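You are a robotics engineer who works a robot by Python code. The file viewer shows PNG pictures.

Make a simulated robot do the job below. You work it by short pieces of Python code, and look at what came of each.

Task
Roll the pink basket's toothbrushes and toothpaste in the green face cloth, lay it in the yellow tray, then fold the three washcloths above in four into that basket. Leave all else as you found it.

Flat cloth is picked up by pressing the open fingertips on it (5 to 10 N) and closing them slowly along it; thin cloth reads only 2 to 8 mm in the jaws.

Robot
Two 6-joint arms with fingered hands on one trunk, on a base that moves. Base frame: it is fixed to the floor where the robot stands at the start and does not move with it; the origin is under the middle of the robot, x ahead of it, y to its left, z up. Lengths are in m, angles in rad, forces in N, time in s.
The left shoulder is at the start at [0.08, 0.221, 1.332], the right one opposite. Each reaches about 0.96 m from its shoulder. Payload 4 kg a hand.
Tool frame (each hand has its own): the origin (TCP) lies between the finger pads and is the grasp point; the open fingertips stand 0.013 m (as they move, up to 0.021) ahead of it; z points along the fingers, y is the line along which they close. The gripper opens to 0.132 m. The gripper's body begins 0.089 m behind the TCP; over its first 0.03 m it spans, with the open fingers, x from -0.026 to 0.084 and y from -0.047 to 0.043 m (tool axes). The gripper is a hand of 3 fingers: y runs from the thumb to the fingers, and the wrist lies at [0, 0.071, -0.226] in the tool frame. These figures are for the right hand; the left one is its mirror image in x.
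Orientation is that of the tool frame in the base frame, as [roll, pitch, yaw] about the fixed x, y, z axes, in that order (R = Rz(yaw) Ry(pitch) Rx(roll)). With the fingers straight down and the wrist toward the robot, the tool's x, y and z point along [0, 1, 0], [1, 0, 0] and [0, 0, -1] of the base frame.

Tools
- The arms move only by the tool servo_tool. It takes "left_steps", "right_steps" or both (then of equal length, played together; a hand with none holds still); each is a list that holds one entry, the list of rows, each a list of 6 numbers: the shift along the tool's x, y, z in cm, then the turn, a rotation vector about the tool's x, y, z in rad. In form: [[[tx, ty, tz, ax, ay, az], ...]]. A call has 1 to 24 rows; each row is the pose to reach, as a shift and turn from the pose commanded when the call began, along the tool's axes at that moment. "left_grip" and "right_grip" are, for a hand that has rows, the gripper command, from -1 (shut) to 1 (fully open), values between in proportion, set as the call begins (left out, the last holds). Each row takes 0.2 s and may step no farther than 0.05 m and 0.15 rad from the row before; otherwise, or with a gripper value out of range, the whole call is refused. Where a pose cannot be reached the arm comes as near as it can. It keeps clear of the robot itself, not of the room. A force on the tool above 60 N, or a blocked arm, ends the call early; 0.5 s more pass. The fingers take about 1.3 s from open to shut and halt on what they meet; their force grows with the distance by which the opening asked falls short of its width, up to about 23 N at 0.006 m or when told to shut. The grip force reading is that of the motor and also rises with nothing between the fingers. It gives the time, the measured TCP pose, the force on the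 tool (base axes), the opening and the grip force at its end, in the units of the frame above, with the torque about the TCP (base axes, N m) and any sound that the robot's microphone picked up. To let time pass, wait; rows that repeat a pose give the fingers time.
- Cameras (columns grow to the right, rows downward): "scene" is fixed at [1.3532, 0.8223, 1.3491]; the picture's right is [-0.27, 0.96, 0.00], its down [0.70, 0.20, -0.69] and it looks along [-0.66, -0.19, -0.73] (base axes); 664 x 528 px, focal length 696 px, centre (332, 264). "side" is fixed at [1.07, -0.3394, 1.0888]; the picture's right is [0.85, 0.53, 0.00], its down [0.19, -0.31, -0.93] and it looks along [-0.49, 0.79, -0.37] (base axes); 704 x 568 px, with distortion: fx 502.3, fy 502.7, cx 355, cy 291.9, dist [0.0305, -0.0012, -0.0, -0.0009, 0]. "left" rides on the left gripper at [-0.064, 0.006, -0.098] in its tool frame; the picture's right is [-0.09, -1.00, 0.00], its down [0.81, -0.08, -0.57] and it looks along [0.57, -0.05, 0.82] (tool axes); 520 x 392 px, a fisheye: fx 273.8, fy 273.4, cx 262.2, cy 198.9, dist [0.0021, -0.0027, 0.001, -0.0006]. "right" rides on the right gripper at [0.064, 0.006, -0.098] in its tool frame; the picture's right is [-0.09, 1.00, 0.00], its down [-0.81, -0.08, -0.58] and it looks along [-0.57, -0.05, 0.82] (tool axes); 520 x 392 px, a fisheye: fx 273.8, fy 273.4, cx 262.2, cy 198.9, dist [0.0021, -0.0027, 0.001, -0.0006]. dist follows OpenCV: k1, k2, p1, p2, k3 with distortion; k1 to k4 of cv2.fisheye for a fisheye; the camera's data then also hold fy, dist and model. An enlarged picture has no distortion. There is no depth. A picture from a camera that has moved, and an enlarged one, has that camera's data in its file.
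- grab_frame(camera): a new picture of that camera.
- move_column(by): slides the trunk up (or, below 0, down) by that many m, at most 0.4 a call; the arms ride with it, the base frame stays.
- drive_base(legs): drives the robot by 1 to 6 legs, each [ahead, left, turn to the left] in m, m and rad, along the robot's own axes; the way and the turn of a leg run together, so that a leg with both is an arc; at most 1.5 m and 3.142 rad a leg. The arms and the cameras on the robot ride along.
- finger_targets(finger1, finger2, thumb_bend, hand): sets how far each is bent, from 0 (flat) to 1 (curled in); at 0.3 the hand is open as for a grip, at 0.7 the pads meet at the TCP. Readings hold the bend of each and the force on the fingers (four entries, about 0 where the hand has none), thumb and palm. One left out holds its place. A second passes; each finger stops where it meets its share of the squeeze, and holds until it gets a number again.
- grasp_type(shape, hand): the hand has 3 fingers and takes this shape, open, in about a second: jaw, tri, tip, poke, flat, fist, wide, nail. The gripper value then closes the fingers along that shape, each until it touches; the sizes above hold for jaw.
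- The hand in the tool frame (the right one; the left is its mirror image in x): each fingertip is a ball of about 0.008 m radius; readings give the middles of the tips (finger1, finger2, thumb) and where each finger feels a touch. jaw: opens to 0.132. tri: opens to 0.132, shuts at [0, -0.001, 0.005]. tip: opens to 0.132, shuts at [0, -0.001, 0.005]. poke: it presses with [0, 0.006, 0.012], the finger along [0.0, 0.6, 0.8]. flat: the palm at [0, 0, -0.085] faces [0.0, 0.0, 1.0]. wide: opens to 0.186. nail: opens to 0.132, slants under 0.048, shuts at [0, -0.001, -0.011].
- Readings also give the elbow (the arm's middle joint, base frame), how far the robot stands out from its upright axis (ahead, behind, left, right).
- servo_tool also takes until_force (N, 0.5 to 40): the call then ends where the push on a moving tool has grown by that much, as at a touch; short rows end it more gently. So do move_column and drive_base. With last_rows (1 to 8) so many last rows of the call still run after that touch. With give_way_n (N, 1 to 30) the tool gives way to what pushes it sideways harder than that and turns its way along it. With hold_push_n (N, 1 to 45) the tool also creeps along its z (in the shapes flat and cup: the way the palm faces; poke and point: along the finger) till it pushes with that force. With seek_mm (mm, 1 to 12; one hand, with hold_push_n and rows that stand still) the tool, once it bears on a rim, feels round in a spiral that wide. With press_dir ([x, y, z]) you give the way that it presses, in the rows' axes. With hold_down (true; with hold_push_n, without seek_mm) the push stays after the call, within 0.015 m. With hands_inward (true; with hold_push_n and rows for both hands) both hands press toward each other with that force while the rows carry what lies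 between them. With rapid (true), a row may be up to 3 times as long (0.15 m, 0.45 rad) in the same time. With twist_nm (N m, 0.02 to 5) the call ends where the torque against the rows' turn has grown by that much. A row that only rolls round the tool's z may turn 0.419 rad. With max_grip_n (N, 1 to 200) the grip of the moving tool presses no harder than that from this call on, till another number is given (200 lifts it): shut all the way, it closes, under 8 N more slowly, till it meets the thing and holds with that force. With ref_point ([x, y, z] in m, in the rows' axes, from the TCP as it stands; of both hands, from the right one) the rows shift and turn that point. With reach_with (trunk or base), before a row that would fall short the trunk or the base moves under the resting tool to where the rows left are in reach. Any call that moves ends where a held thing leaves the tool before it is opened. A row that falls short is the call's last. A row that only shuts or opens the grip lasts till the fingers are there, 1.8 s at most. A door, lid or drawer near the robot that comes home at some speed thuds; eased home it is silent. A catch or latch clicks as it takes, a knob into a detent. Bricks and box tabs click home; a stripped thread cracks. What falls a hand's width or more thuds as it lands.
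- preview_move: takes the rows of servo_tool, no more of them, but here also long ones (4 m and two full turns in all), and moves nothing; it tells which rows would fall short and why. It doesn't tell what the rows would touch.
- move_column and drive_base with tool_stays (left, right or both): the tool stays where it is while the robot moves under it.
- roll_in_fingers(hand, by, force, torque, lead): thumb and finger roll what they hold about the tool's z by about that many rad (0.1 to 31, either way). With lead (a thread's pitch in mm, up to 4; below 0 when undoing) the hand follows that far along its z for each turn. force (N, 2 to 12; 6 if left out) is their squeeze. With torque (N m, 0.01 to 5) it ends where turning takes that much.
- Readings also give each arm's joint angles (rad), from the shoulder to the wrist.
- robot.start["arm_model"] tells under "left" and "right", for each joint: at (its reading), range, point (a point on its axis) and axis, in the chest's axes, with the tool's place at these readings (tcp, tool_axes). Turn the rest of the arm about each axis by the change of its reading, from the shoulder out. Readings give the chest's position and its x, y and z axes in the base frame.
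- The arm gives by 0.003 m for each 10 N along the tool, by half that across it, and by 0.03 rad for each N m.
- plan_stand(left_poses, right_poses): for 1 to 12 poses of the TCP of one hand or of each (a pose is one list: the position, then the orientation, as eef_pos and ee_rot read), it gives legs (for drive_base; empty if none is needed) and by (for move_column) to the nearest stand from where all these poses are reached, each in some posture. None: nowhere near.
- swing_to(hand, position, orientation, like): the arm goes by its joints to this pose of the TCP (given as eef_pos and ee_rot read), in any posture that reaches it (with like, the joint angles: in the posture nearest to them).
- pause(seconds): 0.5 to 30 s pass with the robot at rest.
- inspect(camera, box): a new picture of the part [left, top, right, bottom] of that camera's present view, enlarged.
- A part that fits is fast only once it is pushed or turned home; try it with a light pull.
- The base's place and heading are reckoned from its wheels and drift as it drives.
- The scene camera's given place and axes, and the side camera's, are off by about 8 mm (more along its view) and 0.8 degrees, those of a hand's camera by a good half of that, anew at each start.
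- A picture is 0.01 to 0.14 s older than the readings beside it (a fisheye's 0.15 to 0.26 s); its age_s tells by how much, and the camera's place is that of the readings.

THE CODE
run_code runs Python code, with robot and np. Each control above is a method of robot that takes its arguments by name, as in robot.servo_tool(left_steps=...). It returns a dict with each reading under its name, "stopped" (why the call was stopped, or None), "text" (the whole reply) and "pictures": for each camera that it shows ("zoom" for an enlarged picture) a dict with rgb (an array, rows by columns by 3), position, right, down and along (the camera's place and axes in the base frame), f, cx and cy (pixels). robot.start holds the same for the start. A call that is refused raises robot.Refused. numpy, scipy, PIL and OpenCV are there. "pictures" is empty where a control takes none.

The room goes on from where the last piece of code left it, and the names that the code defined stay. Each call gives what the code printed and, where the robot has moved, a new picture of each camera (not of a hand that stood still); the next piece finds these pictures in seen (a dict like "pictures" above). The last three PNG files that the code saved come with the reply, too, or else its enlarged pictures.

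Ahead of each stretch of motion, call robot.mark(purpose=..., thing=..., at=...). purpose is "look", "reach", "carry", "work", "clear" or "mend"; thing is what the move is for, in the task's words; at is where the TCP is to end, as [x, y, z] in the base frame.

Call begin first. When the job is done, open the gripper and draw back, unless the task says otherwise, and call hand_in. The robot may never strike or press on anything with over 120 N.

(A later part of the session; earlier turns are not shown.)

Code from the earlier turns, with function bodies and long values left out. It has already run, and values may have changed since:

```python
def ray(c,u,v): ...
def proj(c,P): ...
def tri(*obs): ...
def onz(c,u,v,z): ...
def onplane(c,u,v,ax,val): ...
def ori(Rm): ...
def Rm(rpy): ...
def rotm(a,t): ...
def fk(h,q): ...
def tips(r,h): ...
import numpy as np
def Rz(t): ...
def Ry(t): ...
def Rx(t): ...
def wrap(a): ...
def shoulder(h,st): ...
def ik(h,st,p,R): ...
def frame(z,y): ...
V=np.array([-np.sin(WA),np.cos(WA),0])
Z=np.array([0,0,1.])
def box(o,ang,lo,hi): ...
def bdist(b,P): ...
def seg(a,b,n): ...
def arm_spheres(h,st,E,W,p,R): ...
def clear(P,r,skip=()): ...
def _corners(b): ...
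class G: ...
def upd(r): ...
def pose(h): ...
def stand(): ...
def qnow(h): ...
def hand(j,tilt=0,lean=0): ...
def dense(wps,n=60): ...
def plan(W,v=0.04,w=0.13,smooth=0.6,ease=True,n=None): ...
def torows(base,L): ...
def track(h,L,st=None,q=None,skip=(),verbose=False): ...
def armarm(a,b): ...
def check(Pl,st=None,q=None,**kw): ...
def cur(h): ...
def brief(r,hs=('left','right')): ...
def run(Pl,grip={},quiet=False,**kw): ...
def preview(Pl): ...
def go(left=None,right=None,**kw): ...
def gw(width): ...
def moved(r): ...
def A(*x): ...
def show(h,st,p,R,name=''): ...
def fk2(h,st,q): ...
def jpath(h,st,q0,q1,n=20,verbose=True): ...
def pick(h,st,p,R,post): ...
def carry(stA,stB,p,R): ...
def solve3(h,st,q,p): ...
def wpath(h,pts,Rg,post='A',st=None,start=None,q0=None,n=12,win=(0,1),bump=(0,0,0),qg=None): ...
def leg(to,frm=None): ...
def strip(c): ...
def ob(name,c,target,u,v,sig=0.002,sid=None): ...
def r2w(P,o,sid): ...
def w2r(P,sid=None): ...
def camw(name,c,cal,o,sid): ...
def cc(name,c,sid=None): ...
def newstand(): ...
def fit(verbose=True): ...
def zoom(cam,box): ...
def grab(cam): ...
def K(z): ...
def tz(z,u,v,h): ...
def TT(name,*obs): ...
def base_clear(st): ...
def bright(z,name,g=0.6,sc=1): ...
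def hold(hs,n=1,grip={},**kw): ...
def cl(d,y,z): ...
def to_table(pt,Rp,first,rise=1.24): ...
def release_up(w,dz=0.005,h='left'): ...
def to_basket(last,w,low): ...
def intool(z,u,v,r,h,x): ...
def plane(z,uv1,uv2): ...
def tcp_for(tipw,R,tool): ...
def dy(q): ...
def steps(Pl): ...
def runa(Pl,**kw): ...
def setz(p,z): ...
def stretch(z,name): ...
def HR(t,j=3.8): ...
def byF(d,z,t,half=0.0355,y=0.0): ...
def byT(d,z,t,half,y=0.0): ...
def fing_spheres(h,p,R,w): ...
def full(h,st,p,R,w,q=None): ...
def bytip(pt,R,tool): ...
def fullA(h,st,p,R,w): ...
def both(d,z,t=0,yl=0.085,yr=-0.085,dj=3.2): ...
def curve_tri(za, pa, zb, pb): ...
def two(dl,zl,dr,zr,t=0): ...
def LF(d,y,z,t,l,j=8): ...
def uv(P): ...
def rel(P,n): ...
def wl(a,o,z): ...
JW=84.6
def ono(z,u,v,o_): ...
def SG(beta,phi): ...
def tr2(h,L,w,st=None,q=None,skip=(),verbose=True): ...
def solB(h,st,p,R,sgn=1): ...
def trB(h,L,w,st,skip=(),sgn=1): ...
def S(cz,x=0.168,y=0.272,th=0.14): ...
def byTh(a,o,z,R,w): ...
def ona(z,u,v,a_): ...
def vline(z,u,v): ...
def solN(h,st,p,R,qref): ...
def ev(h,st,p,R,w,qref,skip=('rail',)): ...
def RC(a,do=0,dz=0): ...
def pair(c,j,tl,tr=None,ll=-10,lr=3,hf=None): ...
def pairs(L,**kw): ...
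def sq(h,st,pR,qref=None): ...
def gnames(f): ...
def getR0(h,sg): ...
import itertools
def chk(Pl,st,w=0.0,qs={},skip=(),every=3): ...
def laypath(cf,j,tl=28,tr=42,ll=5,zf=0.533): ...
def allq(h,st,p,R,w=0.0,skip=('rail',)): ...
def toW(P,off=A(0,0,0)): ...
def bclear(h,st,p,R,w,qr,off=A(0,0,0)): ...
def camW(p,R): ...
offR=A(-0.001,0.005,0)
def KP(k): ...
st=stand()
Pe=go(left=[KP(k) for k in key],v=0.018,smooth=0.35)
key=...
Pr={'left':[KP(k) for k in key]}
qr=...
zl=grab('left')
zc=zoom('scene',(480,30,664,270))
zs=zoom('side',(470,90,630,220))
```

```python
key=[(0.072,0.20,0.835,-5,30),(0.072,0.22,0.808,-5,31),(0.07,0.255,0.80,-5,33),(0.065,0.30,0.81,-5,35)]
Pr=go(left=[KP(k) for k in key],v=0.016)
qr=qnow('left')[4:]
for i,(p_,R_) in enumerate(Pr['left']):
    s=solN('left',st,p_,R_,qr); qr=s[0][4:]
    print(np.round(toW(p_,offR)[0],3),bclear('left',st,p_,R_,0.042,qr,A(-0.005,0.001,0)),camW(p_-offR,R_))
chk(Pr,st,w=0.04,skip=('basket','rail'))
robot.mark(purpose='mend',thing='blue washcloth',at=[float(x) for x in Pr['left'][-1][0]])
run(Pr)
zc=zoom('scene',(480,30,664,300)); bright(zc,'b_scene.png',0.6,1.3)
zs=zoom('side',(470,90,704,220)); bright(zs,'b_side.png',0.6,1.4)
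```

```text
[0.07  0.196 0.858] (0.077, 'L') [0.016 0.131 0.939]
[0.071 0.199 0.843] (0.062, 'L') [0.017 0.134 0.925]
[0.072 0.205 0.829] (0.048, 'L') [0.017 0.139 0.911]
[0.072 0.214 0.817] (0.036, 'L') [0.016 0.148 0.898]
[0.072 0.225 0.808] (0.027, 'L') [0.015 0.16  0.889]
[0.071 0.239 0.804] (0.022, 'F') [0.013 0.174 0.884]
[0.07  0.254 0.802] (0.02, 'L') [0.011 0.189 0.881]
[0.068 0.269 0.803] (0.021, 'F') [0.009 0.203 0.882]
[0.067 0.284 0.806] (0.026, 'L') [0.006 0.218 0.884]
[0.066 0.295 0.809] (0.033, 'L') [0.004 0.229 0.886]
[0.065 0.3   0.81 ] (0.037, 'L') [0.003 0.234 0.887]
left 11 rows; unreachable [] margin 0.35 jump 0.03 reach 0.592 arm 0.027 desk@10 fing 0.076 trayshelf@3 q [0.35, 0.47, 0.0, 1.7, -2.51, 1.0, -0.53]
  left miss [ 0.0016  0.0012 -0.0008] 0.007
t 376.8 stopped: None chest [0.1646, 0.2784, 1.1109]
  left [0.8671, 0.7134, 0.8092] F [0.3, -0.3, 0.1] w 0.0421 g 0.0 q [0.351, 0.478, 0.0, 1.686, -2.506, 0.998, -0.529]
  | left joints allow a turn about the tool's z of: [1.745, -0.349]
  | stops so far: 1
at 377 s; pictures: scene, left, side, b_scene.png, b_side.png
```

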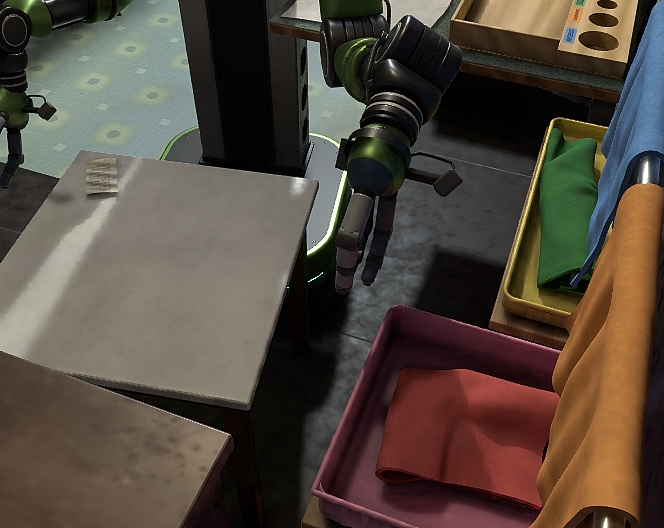

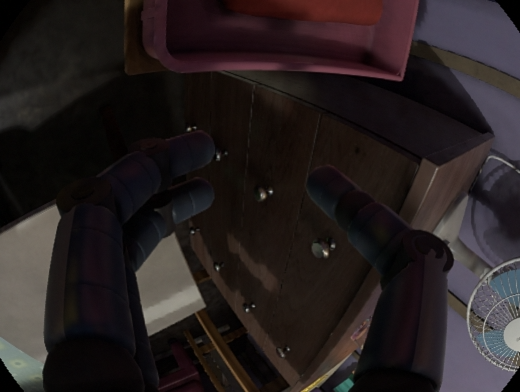

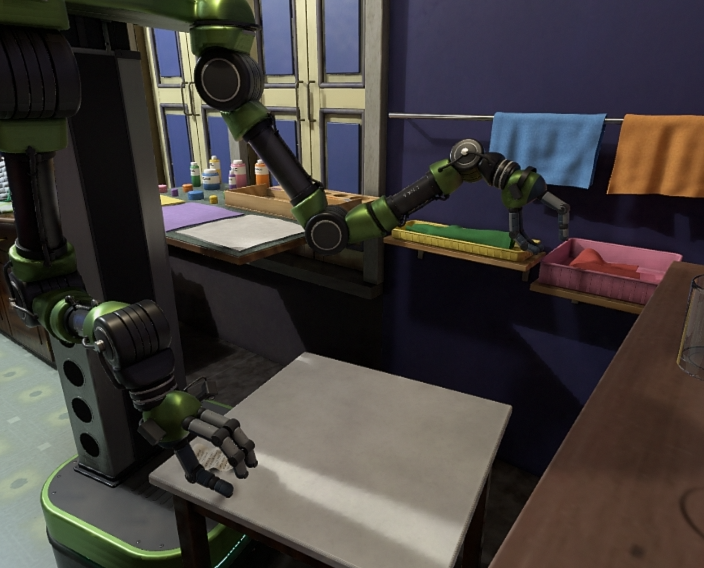

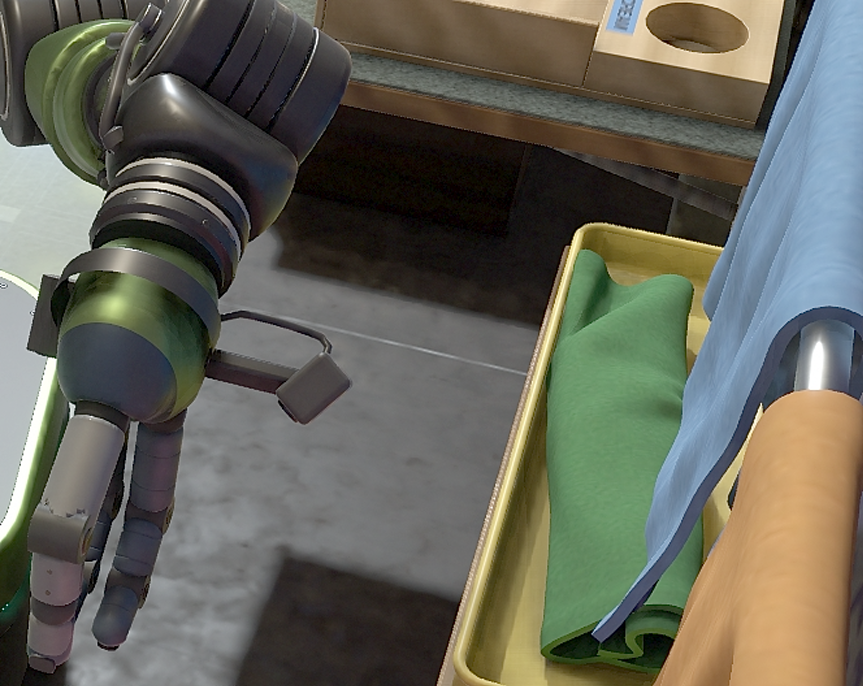

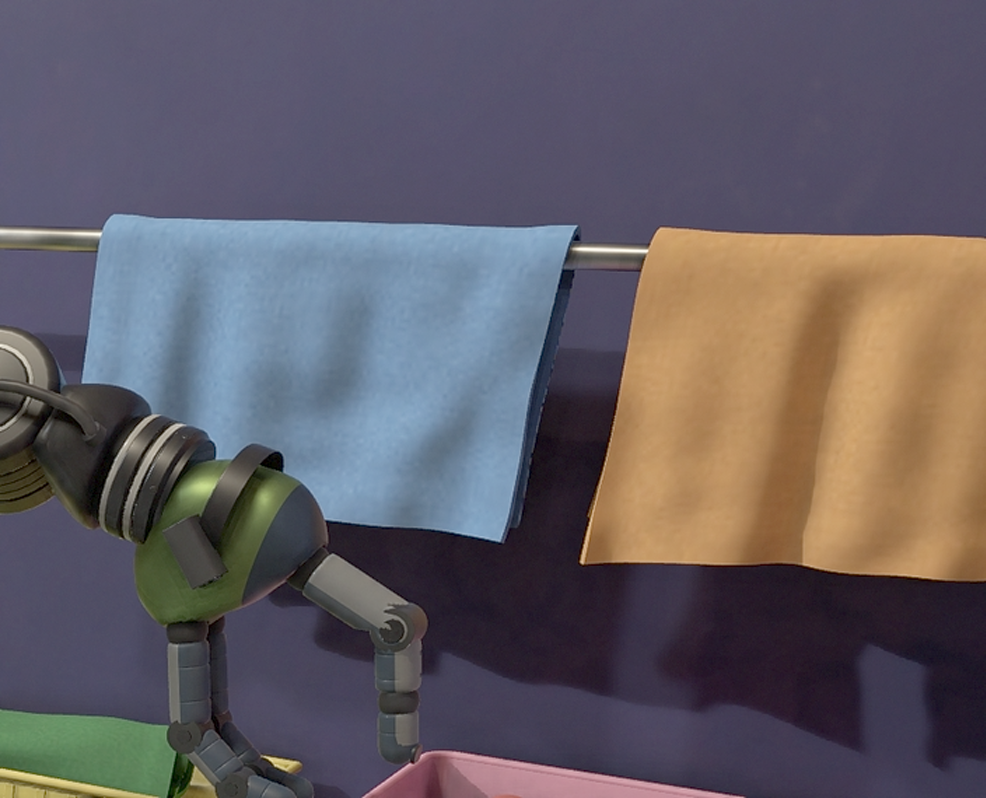

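```python
zs=zoom('side',(470,95,630,215)); bright(zs,'b_side.png',0.6,1.4)
def TW(z,u,v,o_): return np.round(ono(z,u,v,o_),3).tolist()
res=[]
for th_,cz in itertools.product((0.9,1.0,1.09,1.2,1.3),(1.25,1.3,1.35,1.4)):
    s_=(0.166,0.278,th_,cz)
    best={}
    for h,a_,qr,opts in (('left',-0.128,[-1.1,-0.9,-1.9],[(JW,t,l) for t in (25,32,40) for l in (-10,-20,-30,-40)]),('right',0.052,[0,-1.7,-0.2],[(JW+180,-t,l) for t in (40,48,56) for l in (0,10,20,30)])):
        c=[]
        for j_,t_,l_ in opts:
            R_=hand(j_,t_,l_); p_=wl(a_,0.072,1.03)-0.0065*R_[:,2]
            s=solN(h,s_,p_,R_,qr)
            if s is None or np.abs(s[0][4:]-qr).max()>1.3: continue
            sh_=shoulder(h,s_); sh_=sh_[0] if isinstance(sh_,tuple) else sh_
            d_=np.linalg.norm(s[3]-sh_)
            if d_<0.708 and s[1]>0.08: c.append((abs(l_)+0.7*abs(t_),t_,l_,round(float(d_),3),round(float(s[1]),2)))
        best[h]=min(c)[1:] if c else None
    print(th_,cz,best,base_clear(s_))
```

```text
0.9 1.25 {'left': (25, -10, 0.686, 0.81), 'right': (-56, 30, 0.702, 0.63)} (0.014, 0.126)
0.9 1.3 {'left': (25, -10, 0.691, 0.76), 'right': None} (0.014, 0.126)
0.9 1.35 {'left': (25, -10, 0.699, 0.67), 'right': None} (0.014, 0.126)
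0.9 1.4 {'left': (25, -20, 0.689, 0.78), 'right': None} (0.014, 0.126)
1.0 1.25 {'left': (32, -10, 0.702, 0.63), 'right': (-56, 20, 0.693, 0.52)} (0.014, 0.14)
1.0 1.3 {'left': (25, -20, 0.69, 0.77), 'right': (-56, 20, 0.698, 0.61)} (0.014, 0.14)
1.0 1.35 {'left': (25, -20, 0.699, 0.67), 'right': (-56, 20, 0.707, 0.57)} (0.014, 0.14)
1.0 1.4 {'left': (25, -30, 0.693, 0.74), 'right': None} (0.014, 0.14)
1.09 1.25 {'left': (25, -20, 0.705, 0.6), 'right': (-56, 10, 0.691, 0.4)} (0.014, 0.152)
1.09 1.3 {'left': (32, -20, 0.708, 0.56), 'right': (-56, 10, 0.695, 0.49)} (0.014, 0.152)
1.09 1.35 {'left': (25, -30, 0.699, 0.67), 'right': (-56, 10, 0.703, 0.61)} (0.014, 0.152)
1.09 1.4 {'left': (25, -40, 0.699, 0.67), 'right': (-56, 20, 0.7, 0.66)} (0.014, 0.152)
1.2 1.25 {'left': (25, -30, 0.708, 0.56), 'right': (-56, 0, 0.688, 0.28)} (0.014, 0.166)
1.2 1.3 {'left': (25, -40, 0.697, 0.69), 'right': (-56, 0, 0.692, 0.38)} (0.014, 0.166)
1.2 1.35 {'left': None, 'right': (-56, 0, 0.7, 0.49)} (0.014, 0.166)
1.2 1.4 {'left': None, 'right': (-56, 10, 0.694, 0.63)} (0.014, 0.166)
1.3 1.25 {'left': None, 'right': (-48, 0, 0.693, 0.16)} (0.014, 0.18)
1.3 1.3 {'left': None, 'right': (-48, 0, 0.696, 0.25)} (0.014, 0.18)
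1.3 1.35 {'left': None, 'right': (-48, 0, 0.702, 0.36)} (0.014, 0.18)
1.3 1.4 {'left': None, 'right': (-56, 0, 0.695, 0.53)} (0.014, 0.18)
at 378 s; pictures: b_side.png
```

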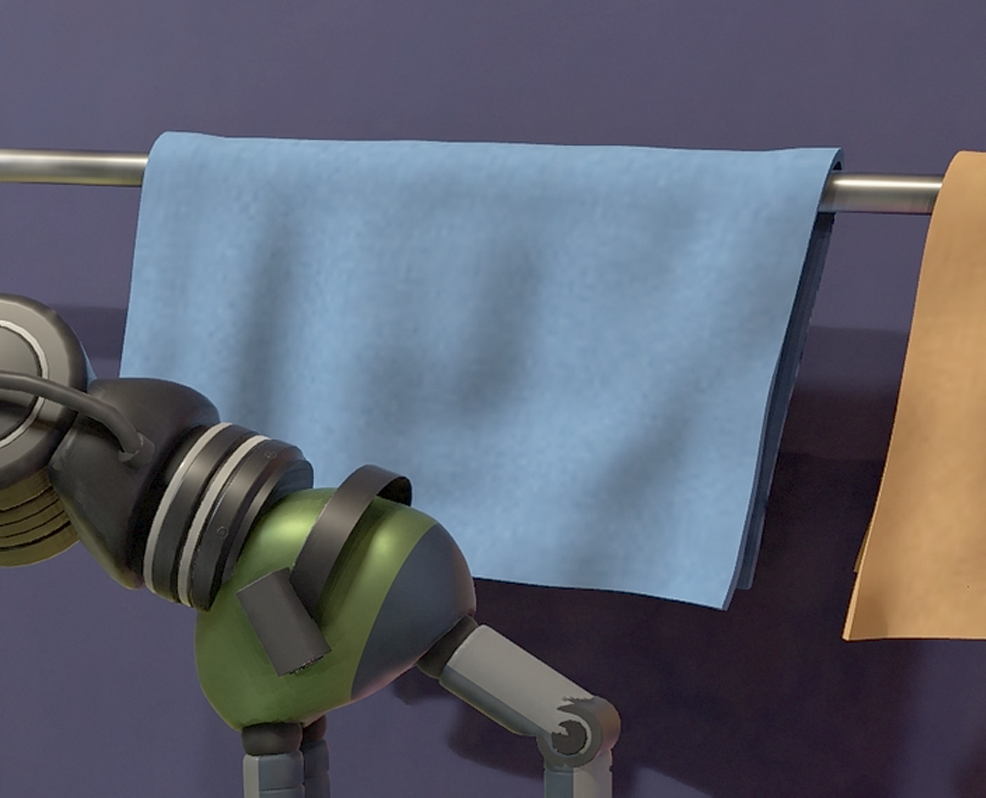

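```python
for nm,(u,v,o_) in dict(TL=(163,133,0.068),TR=(838,150,0.068),FR=(727,608,0.085),BR=(748,588,0.055)).items(): print(nm,TW(zs,u/1.4,v/1.4,o_))
stBl=(0.166,0.278,1.03,1.25); stN=stand()[:3]+(1.25,)
RLb=hand(JW,29,-14); RRb=hand(JW+180,-54,16)
for h,a_,R_,qr in (('left',-0.128,RLb,[-1.1,-0.9,-1.9]),('right',0.052,RRb,[0,-1.7,-0.2])):
    p_=wl(a_,0.072,1.03)-0.0065*R_[:,2]
    print(h,allq(h,stBl,p_,R_))
    for do,dz,dt in ((0.06,0.06,0),(0.12,0.12,12),(0.18,0.04,10),(0.2,0.0,10)):
        R2=hand(JW,29+dt,-14) if h=='left' else hand(JW+180,-54-dt,16)
        print('    ',do,dz,dt,allq(h,stBl,p_-V*do+Z*dz,R2))
```

```text
TL [-0.166, 0.068, 1.045]
TR [0.083, 0.068, 1.045]
FR [0.076, 0.085, 0.886]
BR [0.076, 0.055, 0.89]
left ['q[-0.55, 1.17, 0.67, -0.99, -1.09, -1.85] m0.63 d0.702 c0.086 wall', 'q[-0.55, 1.17, 0.67, 2.15, 1.09, 1.29] m0.63 d0.702 c0.086 wall']
     0.06 0.06 0 ['q[-0.63, 1.11, 0.97, -0.95, -1.28, -2.03] m0.72 d0.669 c0.146 wall', 'q[-0.63, 1.11, 0.97, 2.19, 1.28, 1.12] m0.67 d0.669 c0.146 wall']
     0.12 0.12 12 ['q[-0.76, 1.06, 1.17, -1.2, -1.35, -2.05] m0.66 d0.641 c0.226 wall', 'q[-0.76, 1.06, 1.17, 1.94, 1.35, 1.09] m0.66 d0.641 c0.226 wall']
     0.18 0.04 10 ['q[-0.84, 0.89, 1.27, -1.23, -1.41, -1.97] m0.60 d0.622 c0.205 desk', 'q[-0.84, 0.89, 1.27, 1.91, 1.41, 1.17] m0.60 d0.622 c0.205 desk']
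     0.2 0.0 10 ['q[-0.87, 0.82, 1.28, -1.26, -1.41, -1.9] m0.59 d0.622 c0.183 desk', 'q[-0.87, 0.82, 1.28, 1.88, 1.41, 1.24] m0.59 d0.622 c0.183 desk']
right ['q[0.09, 1.18, 0.72, -0.11, -1.54, -0.59] m0.46 d0.698 c0.125 wall']
     0.06 0.06 0 ['q[0.14, 1.07, 1.13, -0.09, -1.84, -0.66] m0.17 d0.647 c0.185 wall']
     0.12 0.12 12 ['q[0.25, 0.95, 1.5, 0.09, -1.93, -0.7] m0.08 d0.577 c0.257 wall']
     0.18 0.04 10 ['q[0.31, 0.73, 1.69, 0.1, -1.93, -0.75] m0.07 d0.533 c0.315 desk']
     0.2 0.0 10 ['q[0.33, 0.63, 1.74, 0.11, -1.88, -0.78] m0.13 d0.521 c0.289 desk']
at 378 s; pictures: none, as the robot has not moved
```

```python
pLb=wl(-0.128,0.072,1.03)-0.0065*RLb[:,2]; pRb=wl(0.048,0.072,1.03)-0.0065*RRb[:,2]
robot.mark(purpose='reach',thing='blue washcloth',at=[float(x) for x in pLb])
moved(robot.move_column(by=1.25-stand()[3]))
st=stand()
gL=carry(stBl,st,pLb-V*0.14+Z*0.06,hand(JW,33,-14)); gR=carry(stBl,st,pRb-V*0.14+Z*0.05,hand(JW+180,-63,14))
print(gL[0],gR[0])
sg_=solN('left',st,gL[0],gL[1],[-1.1,-1.3,-2.0]); print(sg_[0])
pl,Rl=cur('left'); pr,Rr=cur('right')
Lw=wpath('left',[A(0.89,0.46,1.04),gL[0]],gL[1],n=23,qg=sg_[0])
Pr=plan({'right':[(pr,Rr),(A(0.78,0.04,0.88),hand(188,-60,6)),gR]},n=len(Lw))
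Pl={'left':Lw,'right':Pr['right']}
print(steps(Pl)); chk(Pl,st,w=0.045); check(Pl); preview(Pl)
```

```text
t 379.8 stopped: None chest [0.1649, 0.2793, 1.2515]
  left [0.8662, 0.7148, 0.9478] F [0.4, 0.8, -0.9] w 0.0421 g 0.0 q [0.353, 0.476, 0.0, 1.684, -2.503, 0.997, -0.532]
  right [0.6316, 0.0431, 0.7415] F [-0.4, -0.4, -0.1] w 0.0446 g 0.1 q [0.295, -0.419, 0.0, 2.204, 0.077, -1.524, -0.34]
  | stops so far: 1
[0.1625, 0.2774, 0.099]
[0.8991 0.1838 1.097 ] [0.9888 0.032  1.0852]
[-0.7548  0.9829  0.      1.2063 -1.0755 -1.3993 -2.0433]
[np.float64(0.02429629731422088), 0.16553548610249627]
left 23 rows; unreachable [] margin 0.42 jump 0.11 reach 0.634 arm 0.053 desk@8 fing 0.181 basket@0 q [-0.75, 0.98, 0.0, 1.21, -1.08, -1.4, -2.04]
right 23 rows; unreachable [] margin 0.04 jump 0.04 reach 0.565 arm 0.089 rack@22 fing 0.143 rack@22 q [0.26, 0.82, 0.0, 1.55, 0.09, -1.92, -0.7]
left 23 rows {'ok': np.True_, 'clear': (0.053, 'desk', 7), 'margin': 0.424, 'jump': 0.18, 'q': array([-0.7548,  0.9829,  0.    ,  1.2063, -1.0755, -1.3993, -2.0433])}
right 23 rows {'ok': np.True_, 'clear': (0.089, 'rack', 22), 'margin': 0.041, 'jump': 0.07, 'q': array([ 0.2571,  0.8229,  0.    ,  1.5544,  0.087 , -1.9172, -0.7041])}
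 arm-arm 0.039
preview: every row is in reach
left fingertips at the last pose, as now bent (base frame): [[0.877, 0.177, 1.074], [0.889, 0.157, 1.08], [0.92, 0.199, 1.109]]
right fingertips at the last pose, as now bent (base frame): [[0.995, 0.058, 1.106], [1.007, 0.038, 1.112], [0.984, 0.022, 1.057]]
at 380 s; pictures: scene, right, left, side
```

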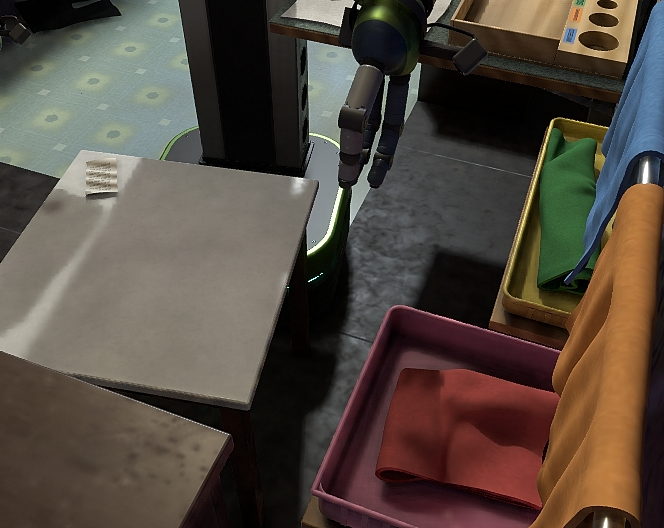

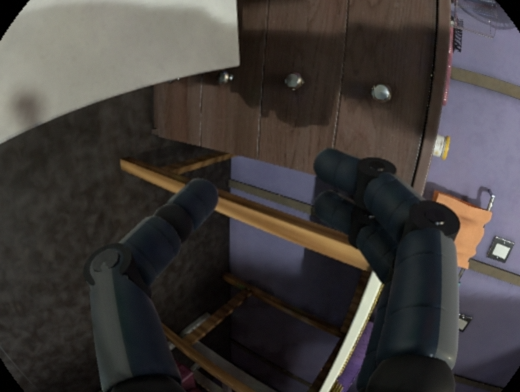

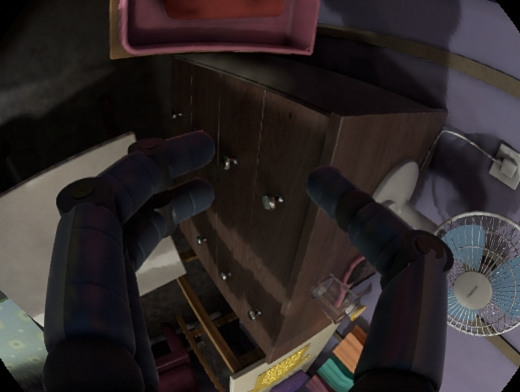

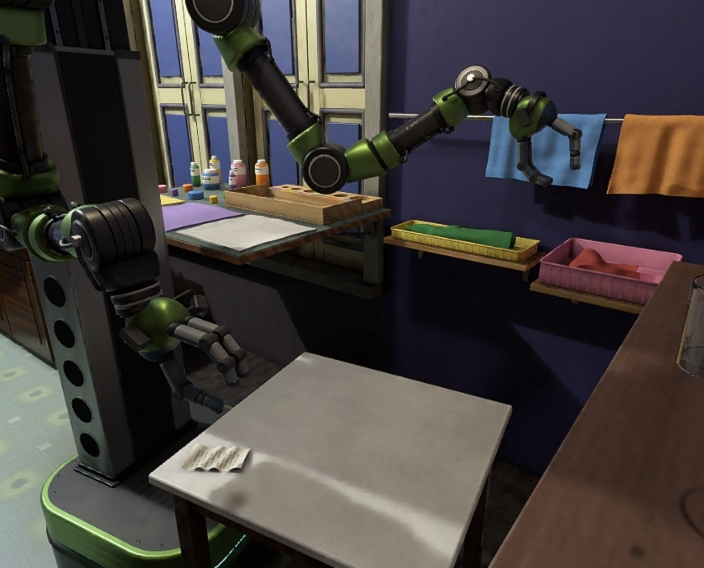

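```python
Lw=wpath('left',[A(0.89,0.46,1.04),gL[0]],gL[1],n=26,qg=sg_[0])[:24]
Pr=plan({'right':[(pr,Rr),(A(0.78,0.04,0.88),hand(188,-62,6)),(gR[0],gR[1])]},n=24)
Pl={'left':Lw,'right':Pr['right']}
print(steps(Pl)); chk(Pl,st,w=0.045); check(Pl); preview(Pl)
for t_ in np.linspace(0.099,1.03,6):
    s_=st[:2]+(t_,st[3]); chk({h:[carry(st,s_,*Pl[h][-1])] for h in Pl},s_,w=0.045,qs={'left':[-1.1,-1.2,-2.0],'right':[0,-1.9,-0.7]})
```

```text
[np.float64(0.02194045722254541), 0.10636597513656891]
left 24 rows; unreachable [] margin 0.42 jump 0.10 reach 0.581 arm 0.053 desk@9 fing 0.180 basket@0 q [-0.72, 0.76, 0.0, 1.48, -1.19, -1.22, -1.93]
right 24 rows; unreachable [] margin 0.05 jump 0.04 reach 0.565 arm 0.089 rack@23 fing 0.143 rack@23 q [0.26, 0.82, 0.0, 1.55, 0.09, -1.92, -0.7]
left 24 rows {'ok': np.True_, 'clear': (0.053, 'desk', 9), 'margin': 0.416, 'jump': 0.1, 'q': array([-0.723 ,  0.7575,  0.    ,  1.4814, -1.1851, -1.2153, -1.9273])}
right 24 rows {'ok': np.True_, 'clear': (0.089, 'rack', 23), 'margin': 0.055, 'jump': 0.07, 'q': array([ 0.2571,  0.8229,  0.    ,  1.5544,  0.087 , -1.9172, -0.7041])}
 arm-arm 0.07
preview: every row is in reach
left fingertips at the last pose, as now bent (base frame): [[0.883, 0.219, 1.063], [0.893, 0.2, 1.073], [0.916, 0.242, 1.107]]
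right fingertips at the last pose, as now bent (base frame): [[0.995, 0.058, 1.106], [1.007, 0.038, 1.112], [0.984, 0.022, 1.057]]
left 1 rows; unreachable [] margin 0.79 jump 0.09 reach 0.581 arm 0.226 desk@0 fing 0.279 counter@0 q [-0.72, 0.76, 0.0, 1.48, -1.19, -1.22, -1.93]
right 1 rows; unreachable [] margin 0.09 jump 0.09 reach 0.565 arm 0.089 rack@0 fing 0.143 rack@0 q [0.26, 0.82, 0.0, 1.55, 0.09, -1.92, -0.7]
left 1 rows; unreachable [] margin 0.79 jump 0.09 reach 0.581 arm 0.207 desk@0 fing 0.286 counter@0 q [-0.72, 0.76, 0.0, 1.48, -1.19, -1.22, -1.93]
right 1 rows; unreachable [] margin 0.09 jump 0.09 reach 0.565 arm 0.216 rack@0 fing 0.227 counter@0 q [0.26, 0.82, 0.0, 1.55, 0.09, -1.92, -0.7]
left 1 rows; unreachable [] margin 0.79 jump 0.09 reach 0.581 arm 0.192 desk@0 fing 0.306 counter@0 q [-0.72, 0.76, 0.0, 1.48, -1.19, -1.22, -1.93]
right 1 rows; unreachable [] margin 0.09 jump 0.09 reach 0.565 arm 0.284 counter@0 fing 0.228 counter@0 q [0.26, 0.82, 0.0, 1.55, 0.09, -1.92, -0.7]
left 1 rows; unreachable [] margin 0.79 jump 0.09 reach 0.581 arm 0.178 desk@0 fing 0.286 rail@0 q [-0.72, 0.76, 0.0, 1.48, -1.19, -1.22, -1.93]
right 1 rows; unreachable [] margin 0.09 jump 0.09 reach 0.565 arm 0.292 counter@0 fing 0.236 counter@0 q [0.26, 0.82, 0.0, 1.55, 0.09, -1.92, -0.7]
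left 1 rows; unreachable [] margin 0.79 jump 0.09 reach 0.581 arm 0.168 desk@0 fing 0.183 rail@0 q [-0.72, 0.76, 0.0, 1.48, -1.19, -1.22, -1.93]
right 1 rows; unreachable [] margin 0.09 jump 0.09 reach 0.565 arm 0.314 counter@0 fing 0.247 rail@0 q [0.26, 0.82, 0.0, 1.55, 0.09, -1.92, -0.7]
left 1 rows; unreachable [] margin 0.79 jump 0.09 reach 0.581 arm 0.166 desk@0 fing 0.104 rail@0 q [-0.72, 0.76, 0.0, 1.48, -1.19, -1.22, -1.93]
right 1 rows; unreachable [] margin 0.09 jump 0.09 reach 0.565 arm 0.213 rail@0 fing 0.130 rail@0 q [0.26, 0.82, 0.0, 1.55, 0.09, -1.92, -0.7]
at 380 s; pictures: scene, side
```

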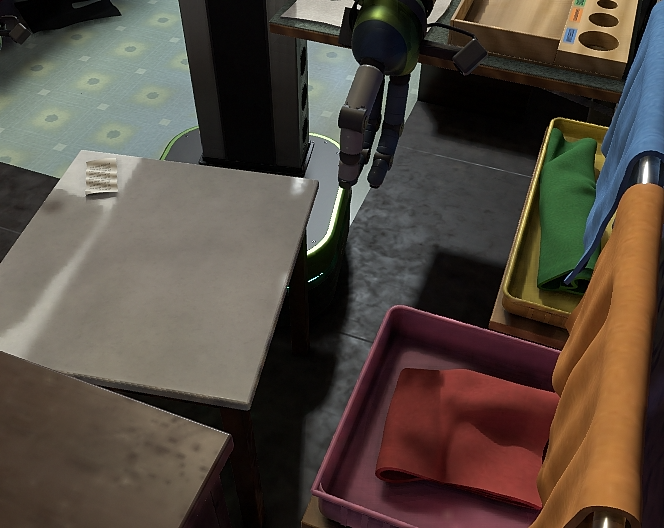

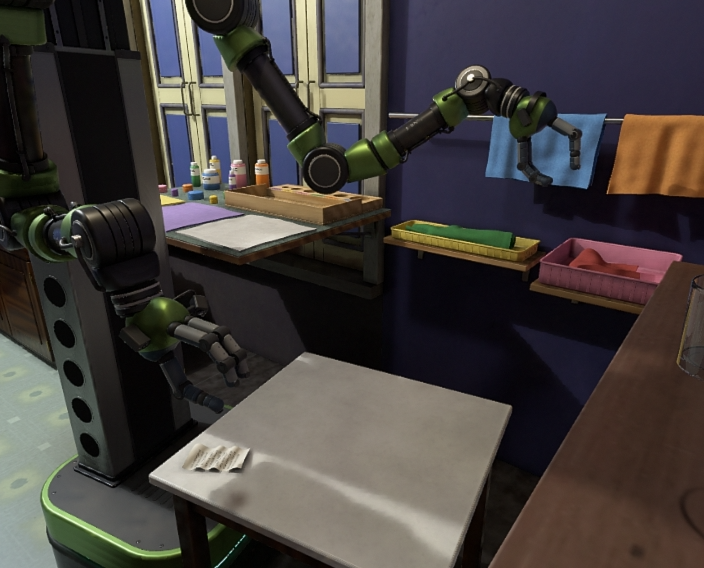

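```python
run(Pl,grip={'left':gw(0.045),'right':gw(0.045)})
ok=not G.r['stopped'] and np.linalg.norm(pose('left')[0]-Pl['left'][-1][0])<0.01 and np.linalg.norm(pose('right')[0]-Pl['right'][-1][0])<0.01
if ok:
    moved(robot.drive_base(legs=[[0,0,1.03-stand()[2]]])); newstand()
print(stand(),base_clear(stand()))
zl=grab('left'); bright(zl,'b_left.png',0.55,2); zr=grab('right'); bright(zr,'b_right.png',0.55,2)
zs=zoom('side',(440,40,660,215)); bright(zs,'b_side.png',0.6,1.4)
```

```text
left miss [-0.0004 -0.0027 -0.    ] 0.004
  right miss [ 0.0007  0.0008 -0.0005] 0.004
t 386.0 stopped: None chest [0.1666, 0.277, 1.2494]
  left [0.8983, 0.2236, 1.0908] F [0.6, -0.6, -0.1] w 0.0457 g 0.0 q [-0.728, 0.759, 0.0, 1.492, -1.182, -1.215, -1.937]
  right [0.9895, 0.0328, 1.0847] F [-0.9, -0.1, -0.4] w 0.0446 g 0.0 q [0.257, 0.824, 0.0, 1.569, 0.086, -1.932, -0.7]
  | left joints allow a turn about the tool's z of: [0.873, -1.396]
  | right joints allow a turn about the tool's z of: [0.349, -2.269]
  | stops so far: 1
t 388.9 stopped: None chest [0.1671, 0.28, 1.2492]
  left [0.65, 0.8315, 1.0913] F [0.1, 0.3, -1.0] w 0.0457 g 0.1 q [-0.73, 0.759, 0.0, 1.491, -1.182, -1.215, -1.936]
  right [0.8563, 0.7887, 1.0838] F [-0.3, -0.5, -0.6] w 0.0446 g 0.1 q [0.257, 0.824, 0.0, 1.571, 0.086, -1.934, -0.7]
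  | stops so far: 1
[0.1644, 0.2728, 1.023]
(0.1671, 0.28, 1.023, 1.2492) (0.012, 0.141)
at 389 s; pictures: scene, right, left, side, b_left.png, b_right.png, b_side.png
```

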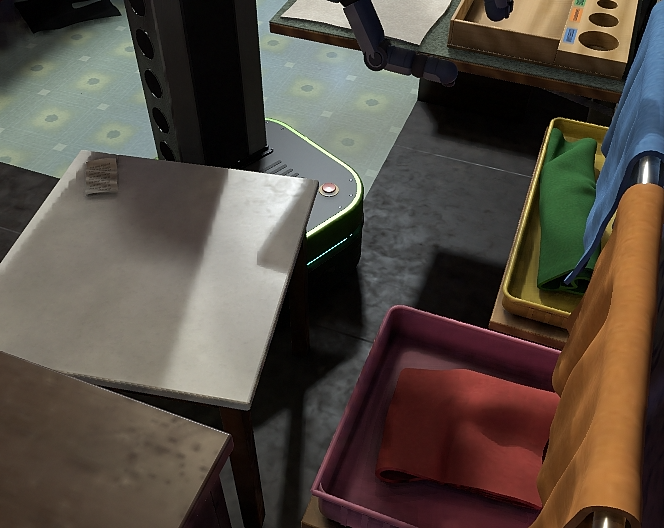

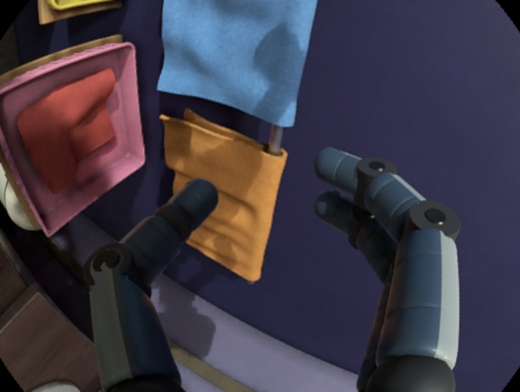

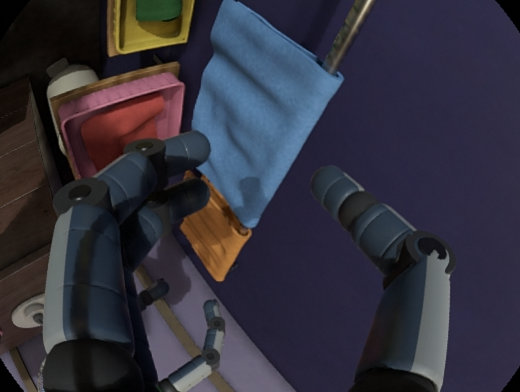

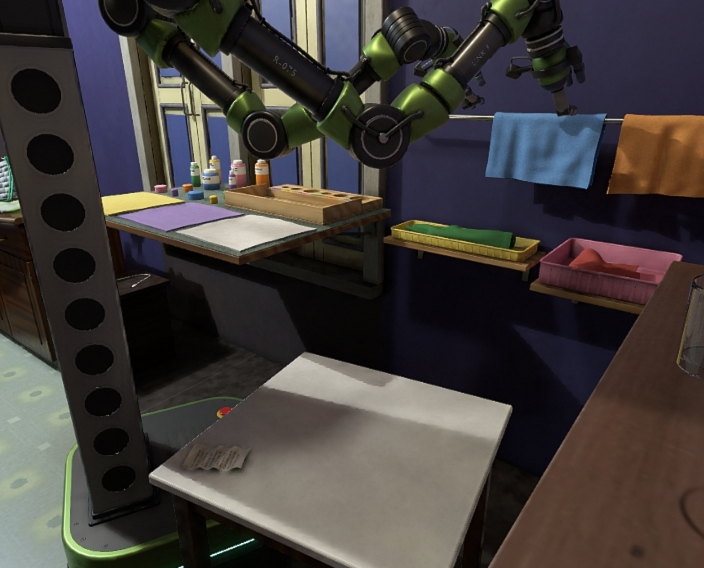

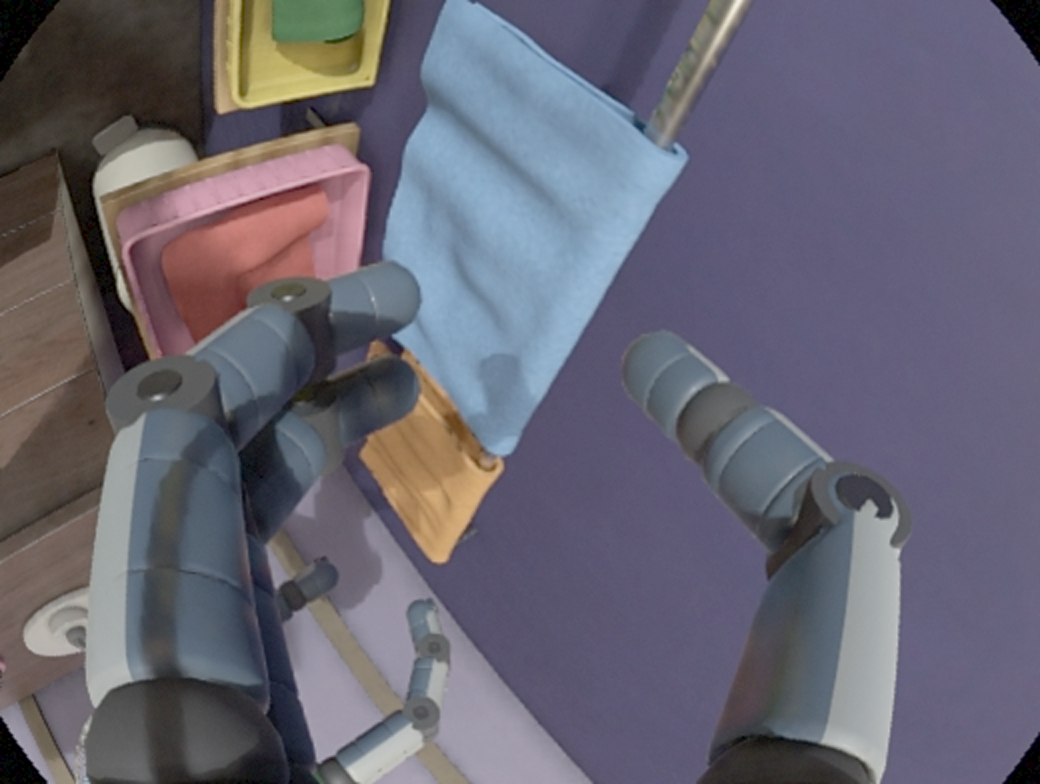

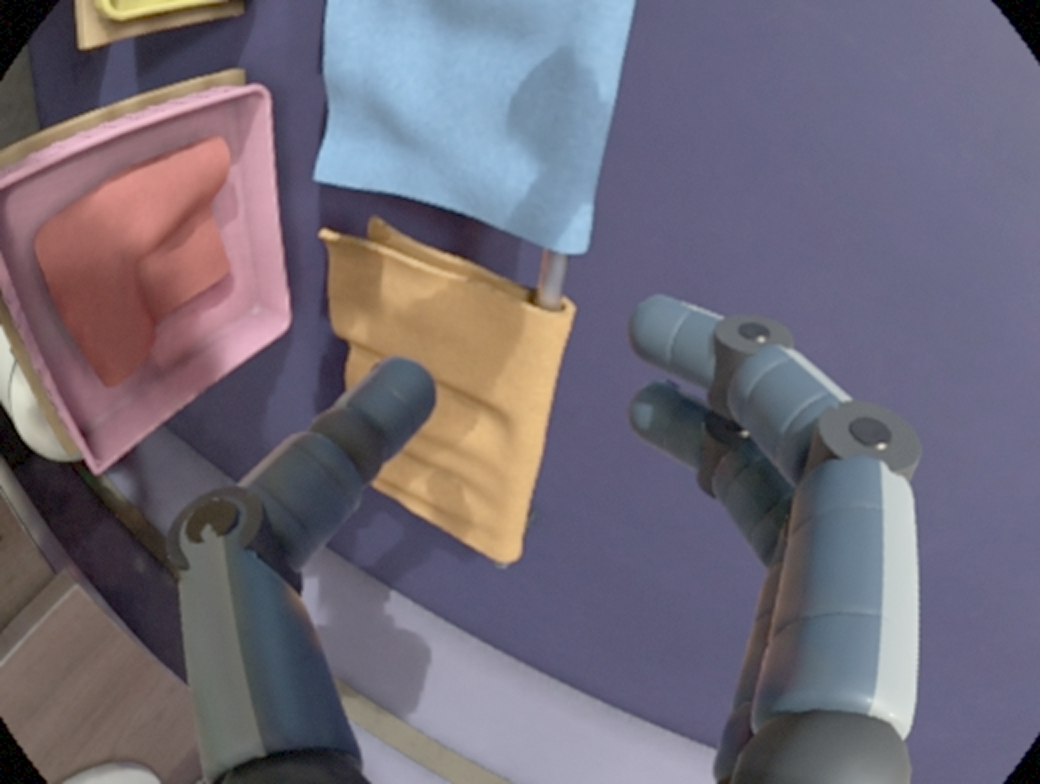

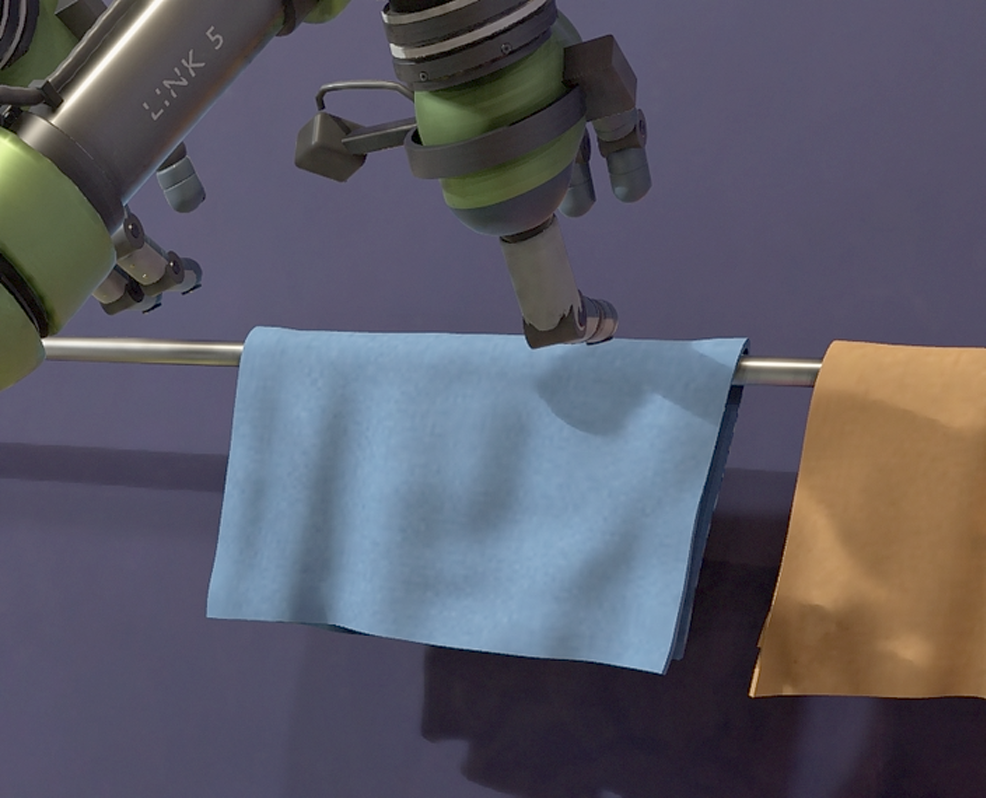

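```python
zl2=zoom('left',(200,0,400,240)); zr2=zoom('right',(220,70,340,190)); zc=zoom('scene',(400,0,520,100))
bright(zl2,'b_left.png',0.6,1.6); bright(zr2,'b_right.png',0.6,1.4); bright(zc,'b_scene.png',0.6,1.2)
for nm,z_,(u,v) in (('Lcam rail@cloth',zl,(659,137)),('Lcam rail far',zl,(728,5)),('Lcam rail right',zl,(487,460)),('Rcam rail@blue',zr,(555,255)),('Rcam rail@orange',zr,(548,305))):
    print(nm,[np.round(uv(onz(z_,u/2,v/2,h_)),4).tolist() for h_ in (1.027,1.031)])
print(np.round([uv(t) for t in tips(G.r,'right')],4))
```

```text
Lcam rail@cloth [[-0.166, 0.0675, 1.027], [-0.1696, 0.0755, 1.031]]
Lcam rail far [[-0.2295, 0.0688, 1.027], [-0.2305, 0.0768, 1.031]]
Lcam rail right [[0.1247, 0.0667, 1.027], [0.1092, 0.0748, 1.031]]
Rcam rail@blue [[0.1032, 0.0584, 1.027], [0.0976, 0.0692, 1.031]]
Rcam rail@orange [[0.1362, 0.0561, 1.027], [0.1291, 0.067, 1.031]]
[[0.0293 0.2012 1.1048]
 [0.053  0.202  1.11  ]
 [0.0543 0.2307 1.055 ]]
at 389 s; pictures: b_left.png, b_right.png, b_scene.png
```

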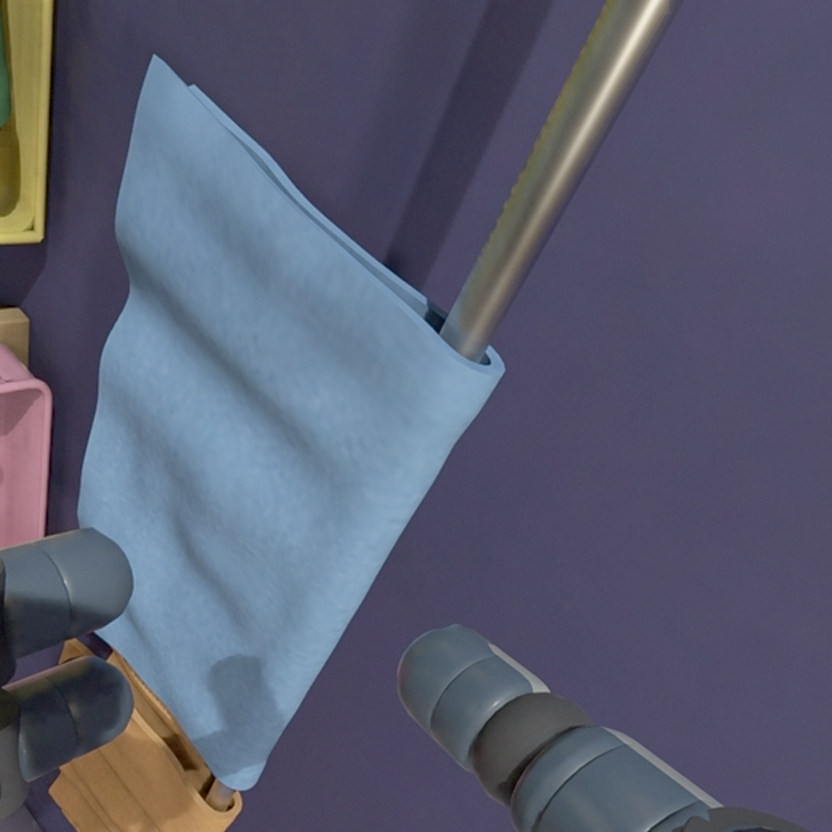

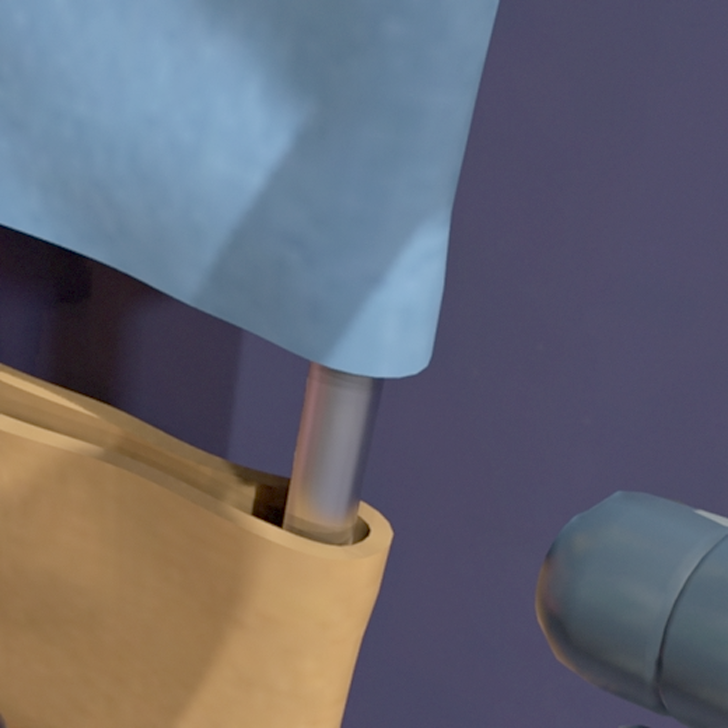

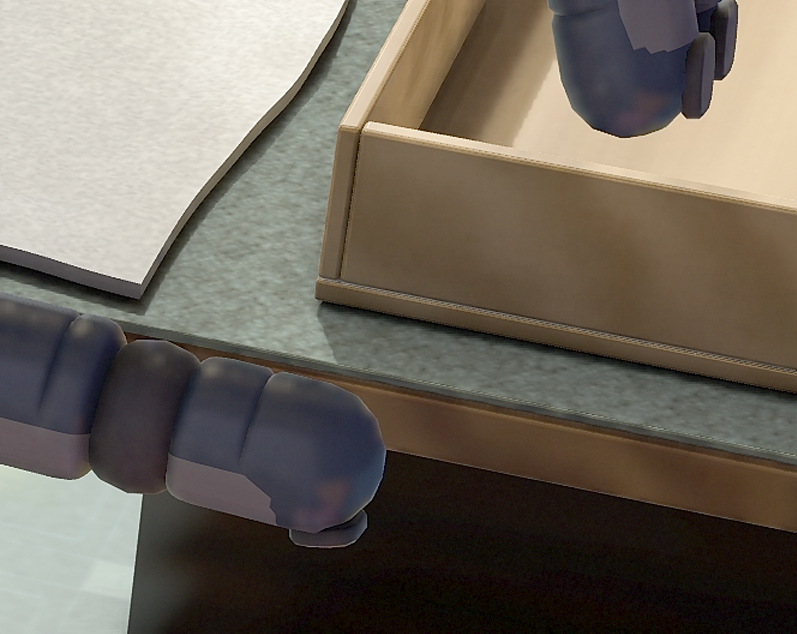

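```python
tp=tips(G.r,'right')
P1=TT('thumb',(zs,597/1.4,320/1.4),(zc,312/1.2,455/1.2)); P2=TT('f2',(zs,630/1.4,182/1.4),(zc,617/1.2,70/1.2))
print(uv(P1),uv(tp[2]),uv(P2),uv(tp[1]),uv(tp[0]))
zc2=zoom('scene',(610,130,664,200)); bright(zc2,'b_scene.png',0.6,1.0)
for nm,(u,v,o_) in dict(TL=(257,327,0.068),TR=(745,339,0.068),FL=(208,616,0.08),FR=(666,673,0.09),BR=(683,658,0.055),rail=(780,372,0.068),railL=(140,351,0.068)).items(): print(nm,TW(zs,u/1.4,v/1.4,o_))
for nm,(u,v) in dict(FL=(155,55),BL=(193,85)).items(): print(nm,[np.round(uv(onz(zl2,u/1.6,v/1.6,h_)),3).tolist() for h_ in (0.88,0.89,0.90)])
```

```text
thumb [0.8651 0.7782 1.0575] 0.0009
f2 [0.8656 0.8061 1.1125] 0.0001
[0.0569 0.2295 1.0575] [0.0543 0.2307 1.055 ] [0.0549 0.2017 1.1125] [0.053 0.202 1.11 ] [0.0293 0.2012 1.1048]
TL [-0.164, 0.068, 1.045]
TR [0.083, 0.068, 1.045]
FL [-0.172, 0.08, 0.891]
FR [0.078, 0.09, 0.887]
BR [0.077, 0.055, 0.89]
rail [0.101, 0.068, 1.03]
railL [-0.232, 0.068, 1.031]
FL [[-0.173, 0.07, 0.88], [-0.176, 0.078, 0.89], [-0.179, 0.086, 0.9]]
BL [[-0.166, 0.053, 0.88], [-0.169, 0.061, 0.89], [-0.173, 0.07, 0.9]]
at 389 s; pictures: b_scene.png
```

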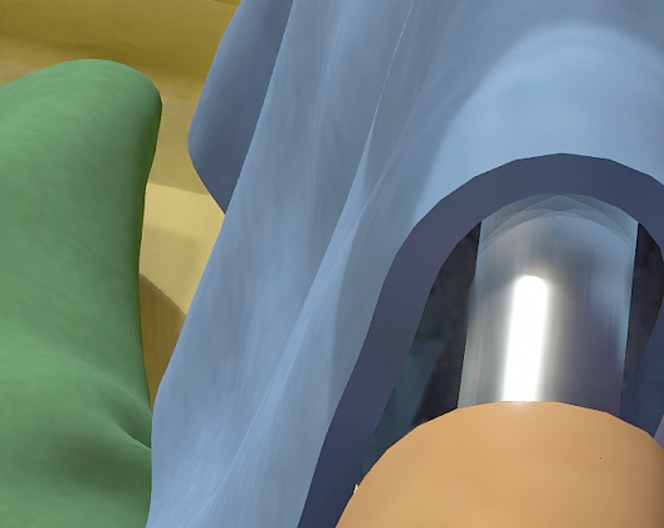

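```python
G.cmd={}
st=stand()
CLb=wl(-0.134,0.0715,1.029); CRb=wl(0.046,0.069,1.028)
for t_,l_ in ((29,-14),(33,-15),(36,-17),(40,-18)):
    R_=hand(JW,t_,l_); print('L',t_,l_,allq('left',st,CLb-0.0065*R_[:,2],R_)[:1])
for t_,l_ in ((54,16),(50,16),(50,19),(47,20),(54,13)):
    R_=hand(JW+180,-t_,l_); print('R',t_,l_,allq('right',st,CRb-0.0065*R_[:,2],R_)[:1])
```

```text
L 29 -14 ['q[-0.54, 1.13, 0.76, -0.97, -1.11, -1.9] m0.73 d0.694 c0.085 wall']
L 33 -15 ['q[-0.55, 1.08, 0.81, -1.04, -1.1, -1.84] m0.77 d0.689 c0.093 wall']
L 36 -17 ['q[-0.56, 1.05, 0.85, -1.1, -1.09, -1.79] m0.82 d0.684 c0.098 wall']
L 40 -18 ['q[-0.58, 1.02, 0.87, -1.19, -1.08, -1.71] m0.83 d0.683 c0.105 wall']
R 54 16 ['q[0.07, 1.17, 0.73, -0.11, -1.55, -0.58] m0.46 d0.697 c0.122 wall']
R 50 16 ['q[0.06, 1.24, 0.61, -0.15, -1.56, -0.56] m0.45 d0.707 c0.117 wall']
R 50 19 ['q[0.05, 1.21, 0.67, -0.2, -1.56, -0.56] m0.45 d0.702 c0.117 wall']
R 47 20 ['q[0.03, 1.26, 0.58, -0.25, -1.56, -0.54] m0.45 d0.709 c0.113 wall']
R 54 13 ['q[0.09, 1.2, 0.68, -0.06, -1.55, -0.58] m0.46 d0.702 c0.122 wall']
at 389 s; pictures: none, as the robot has not moved
```

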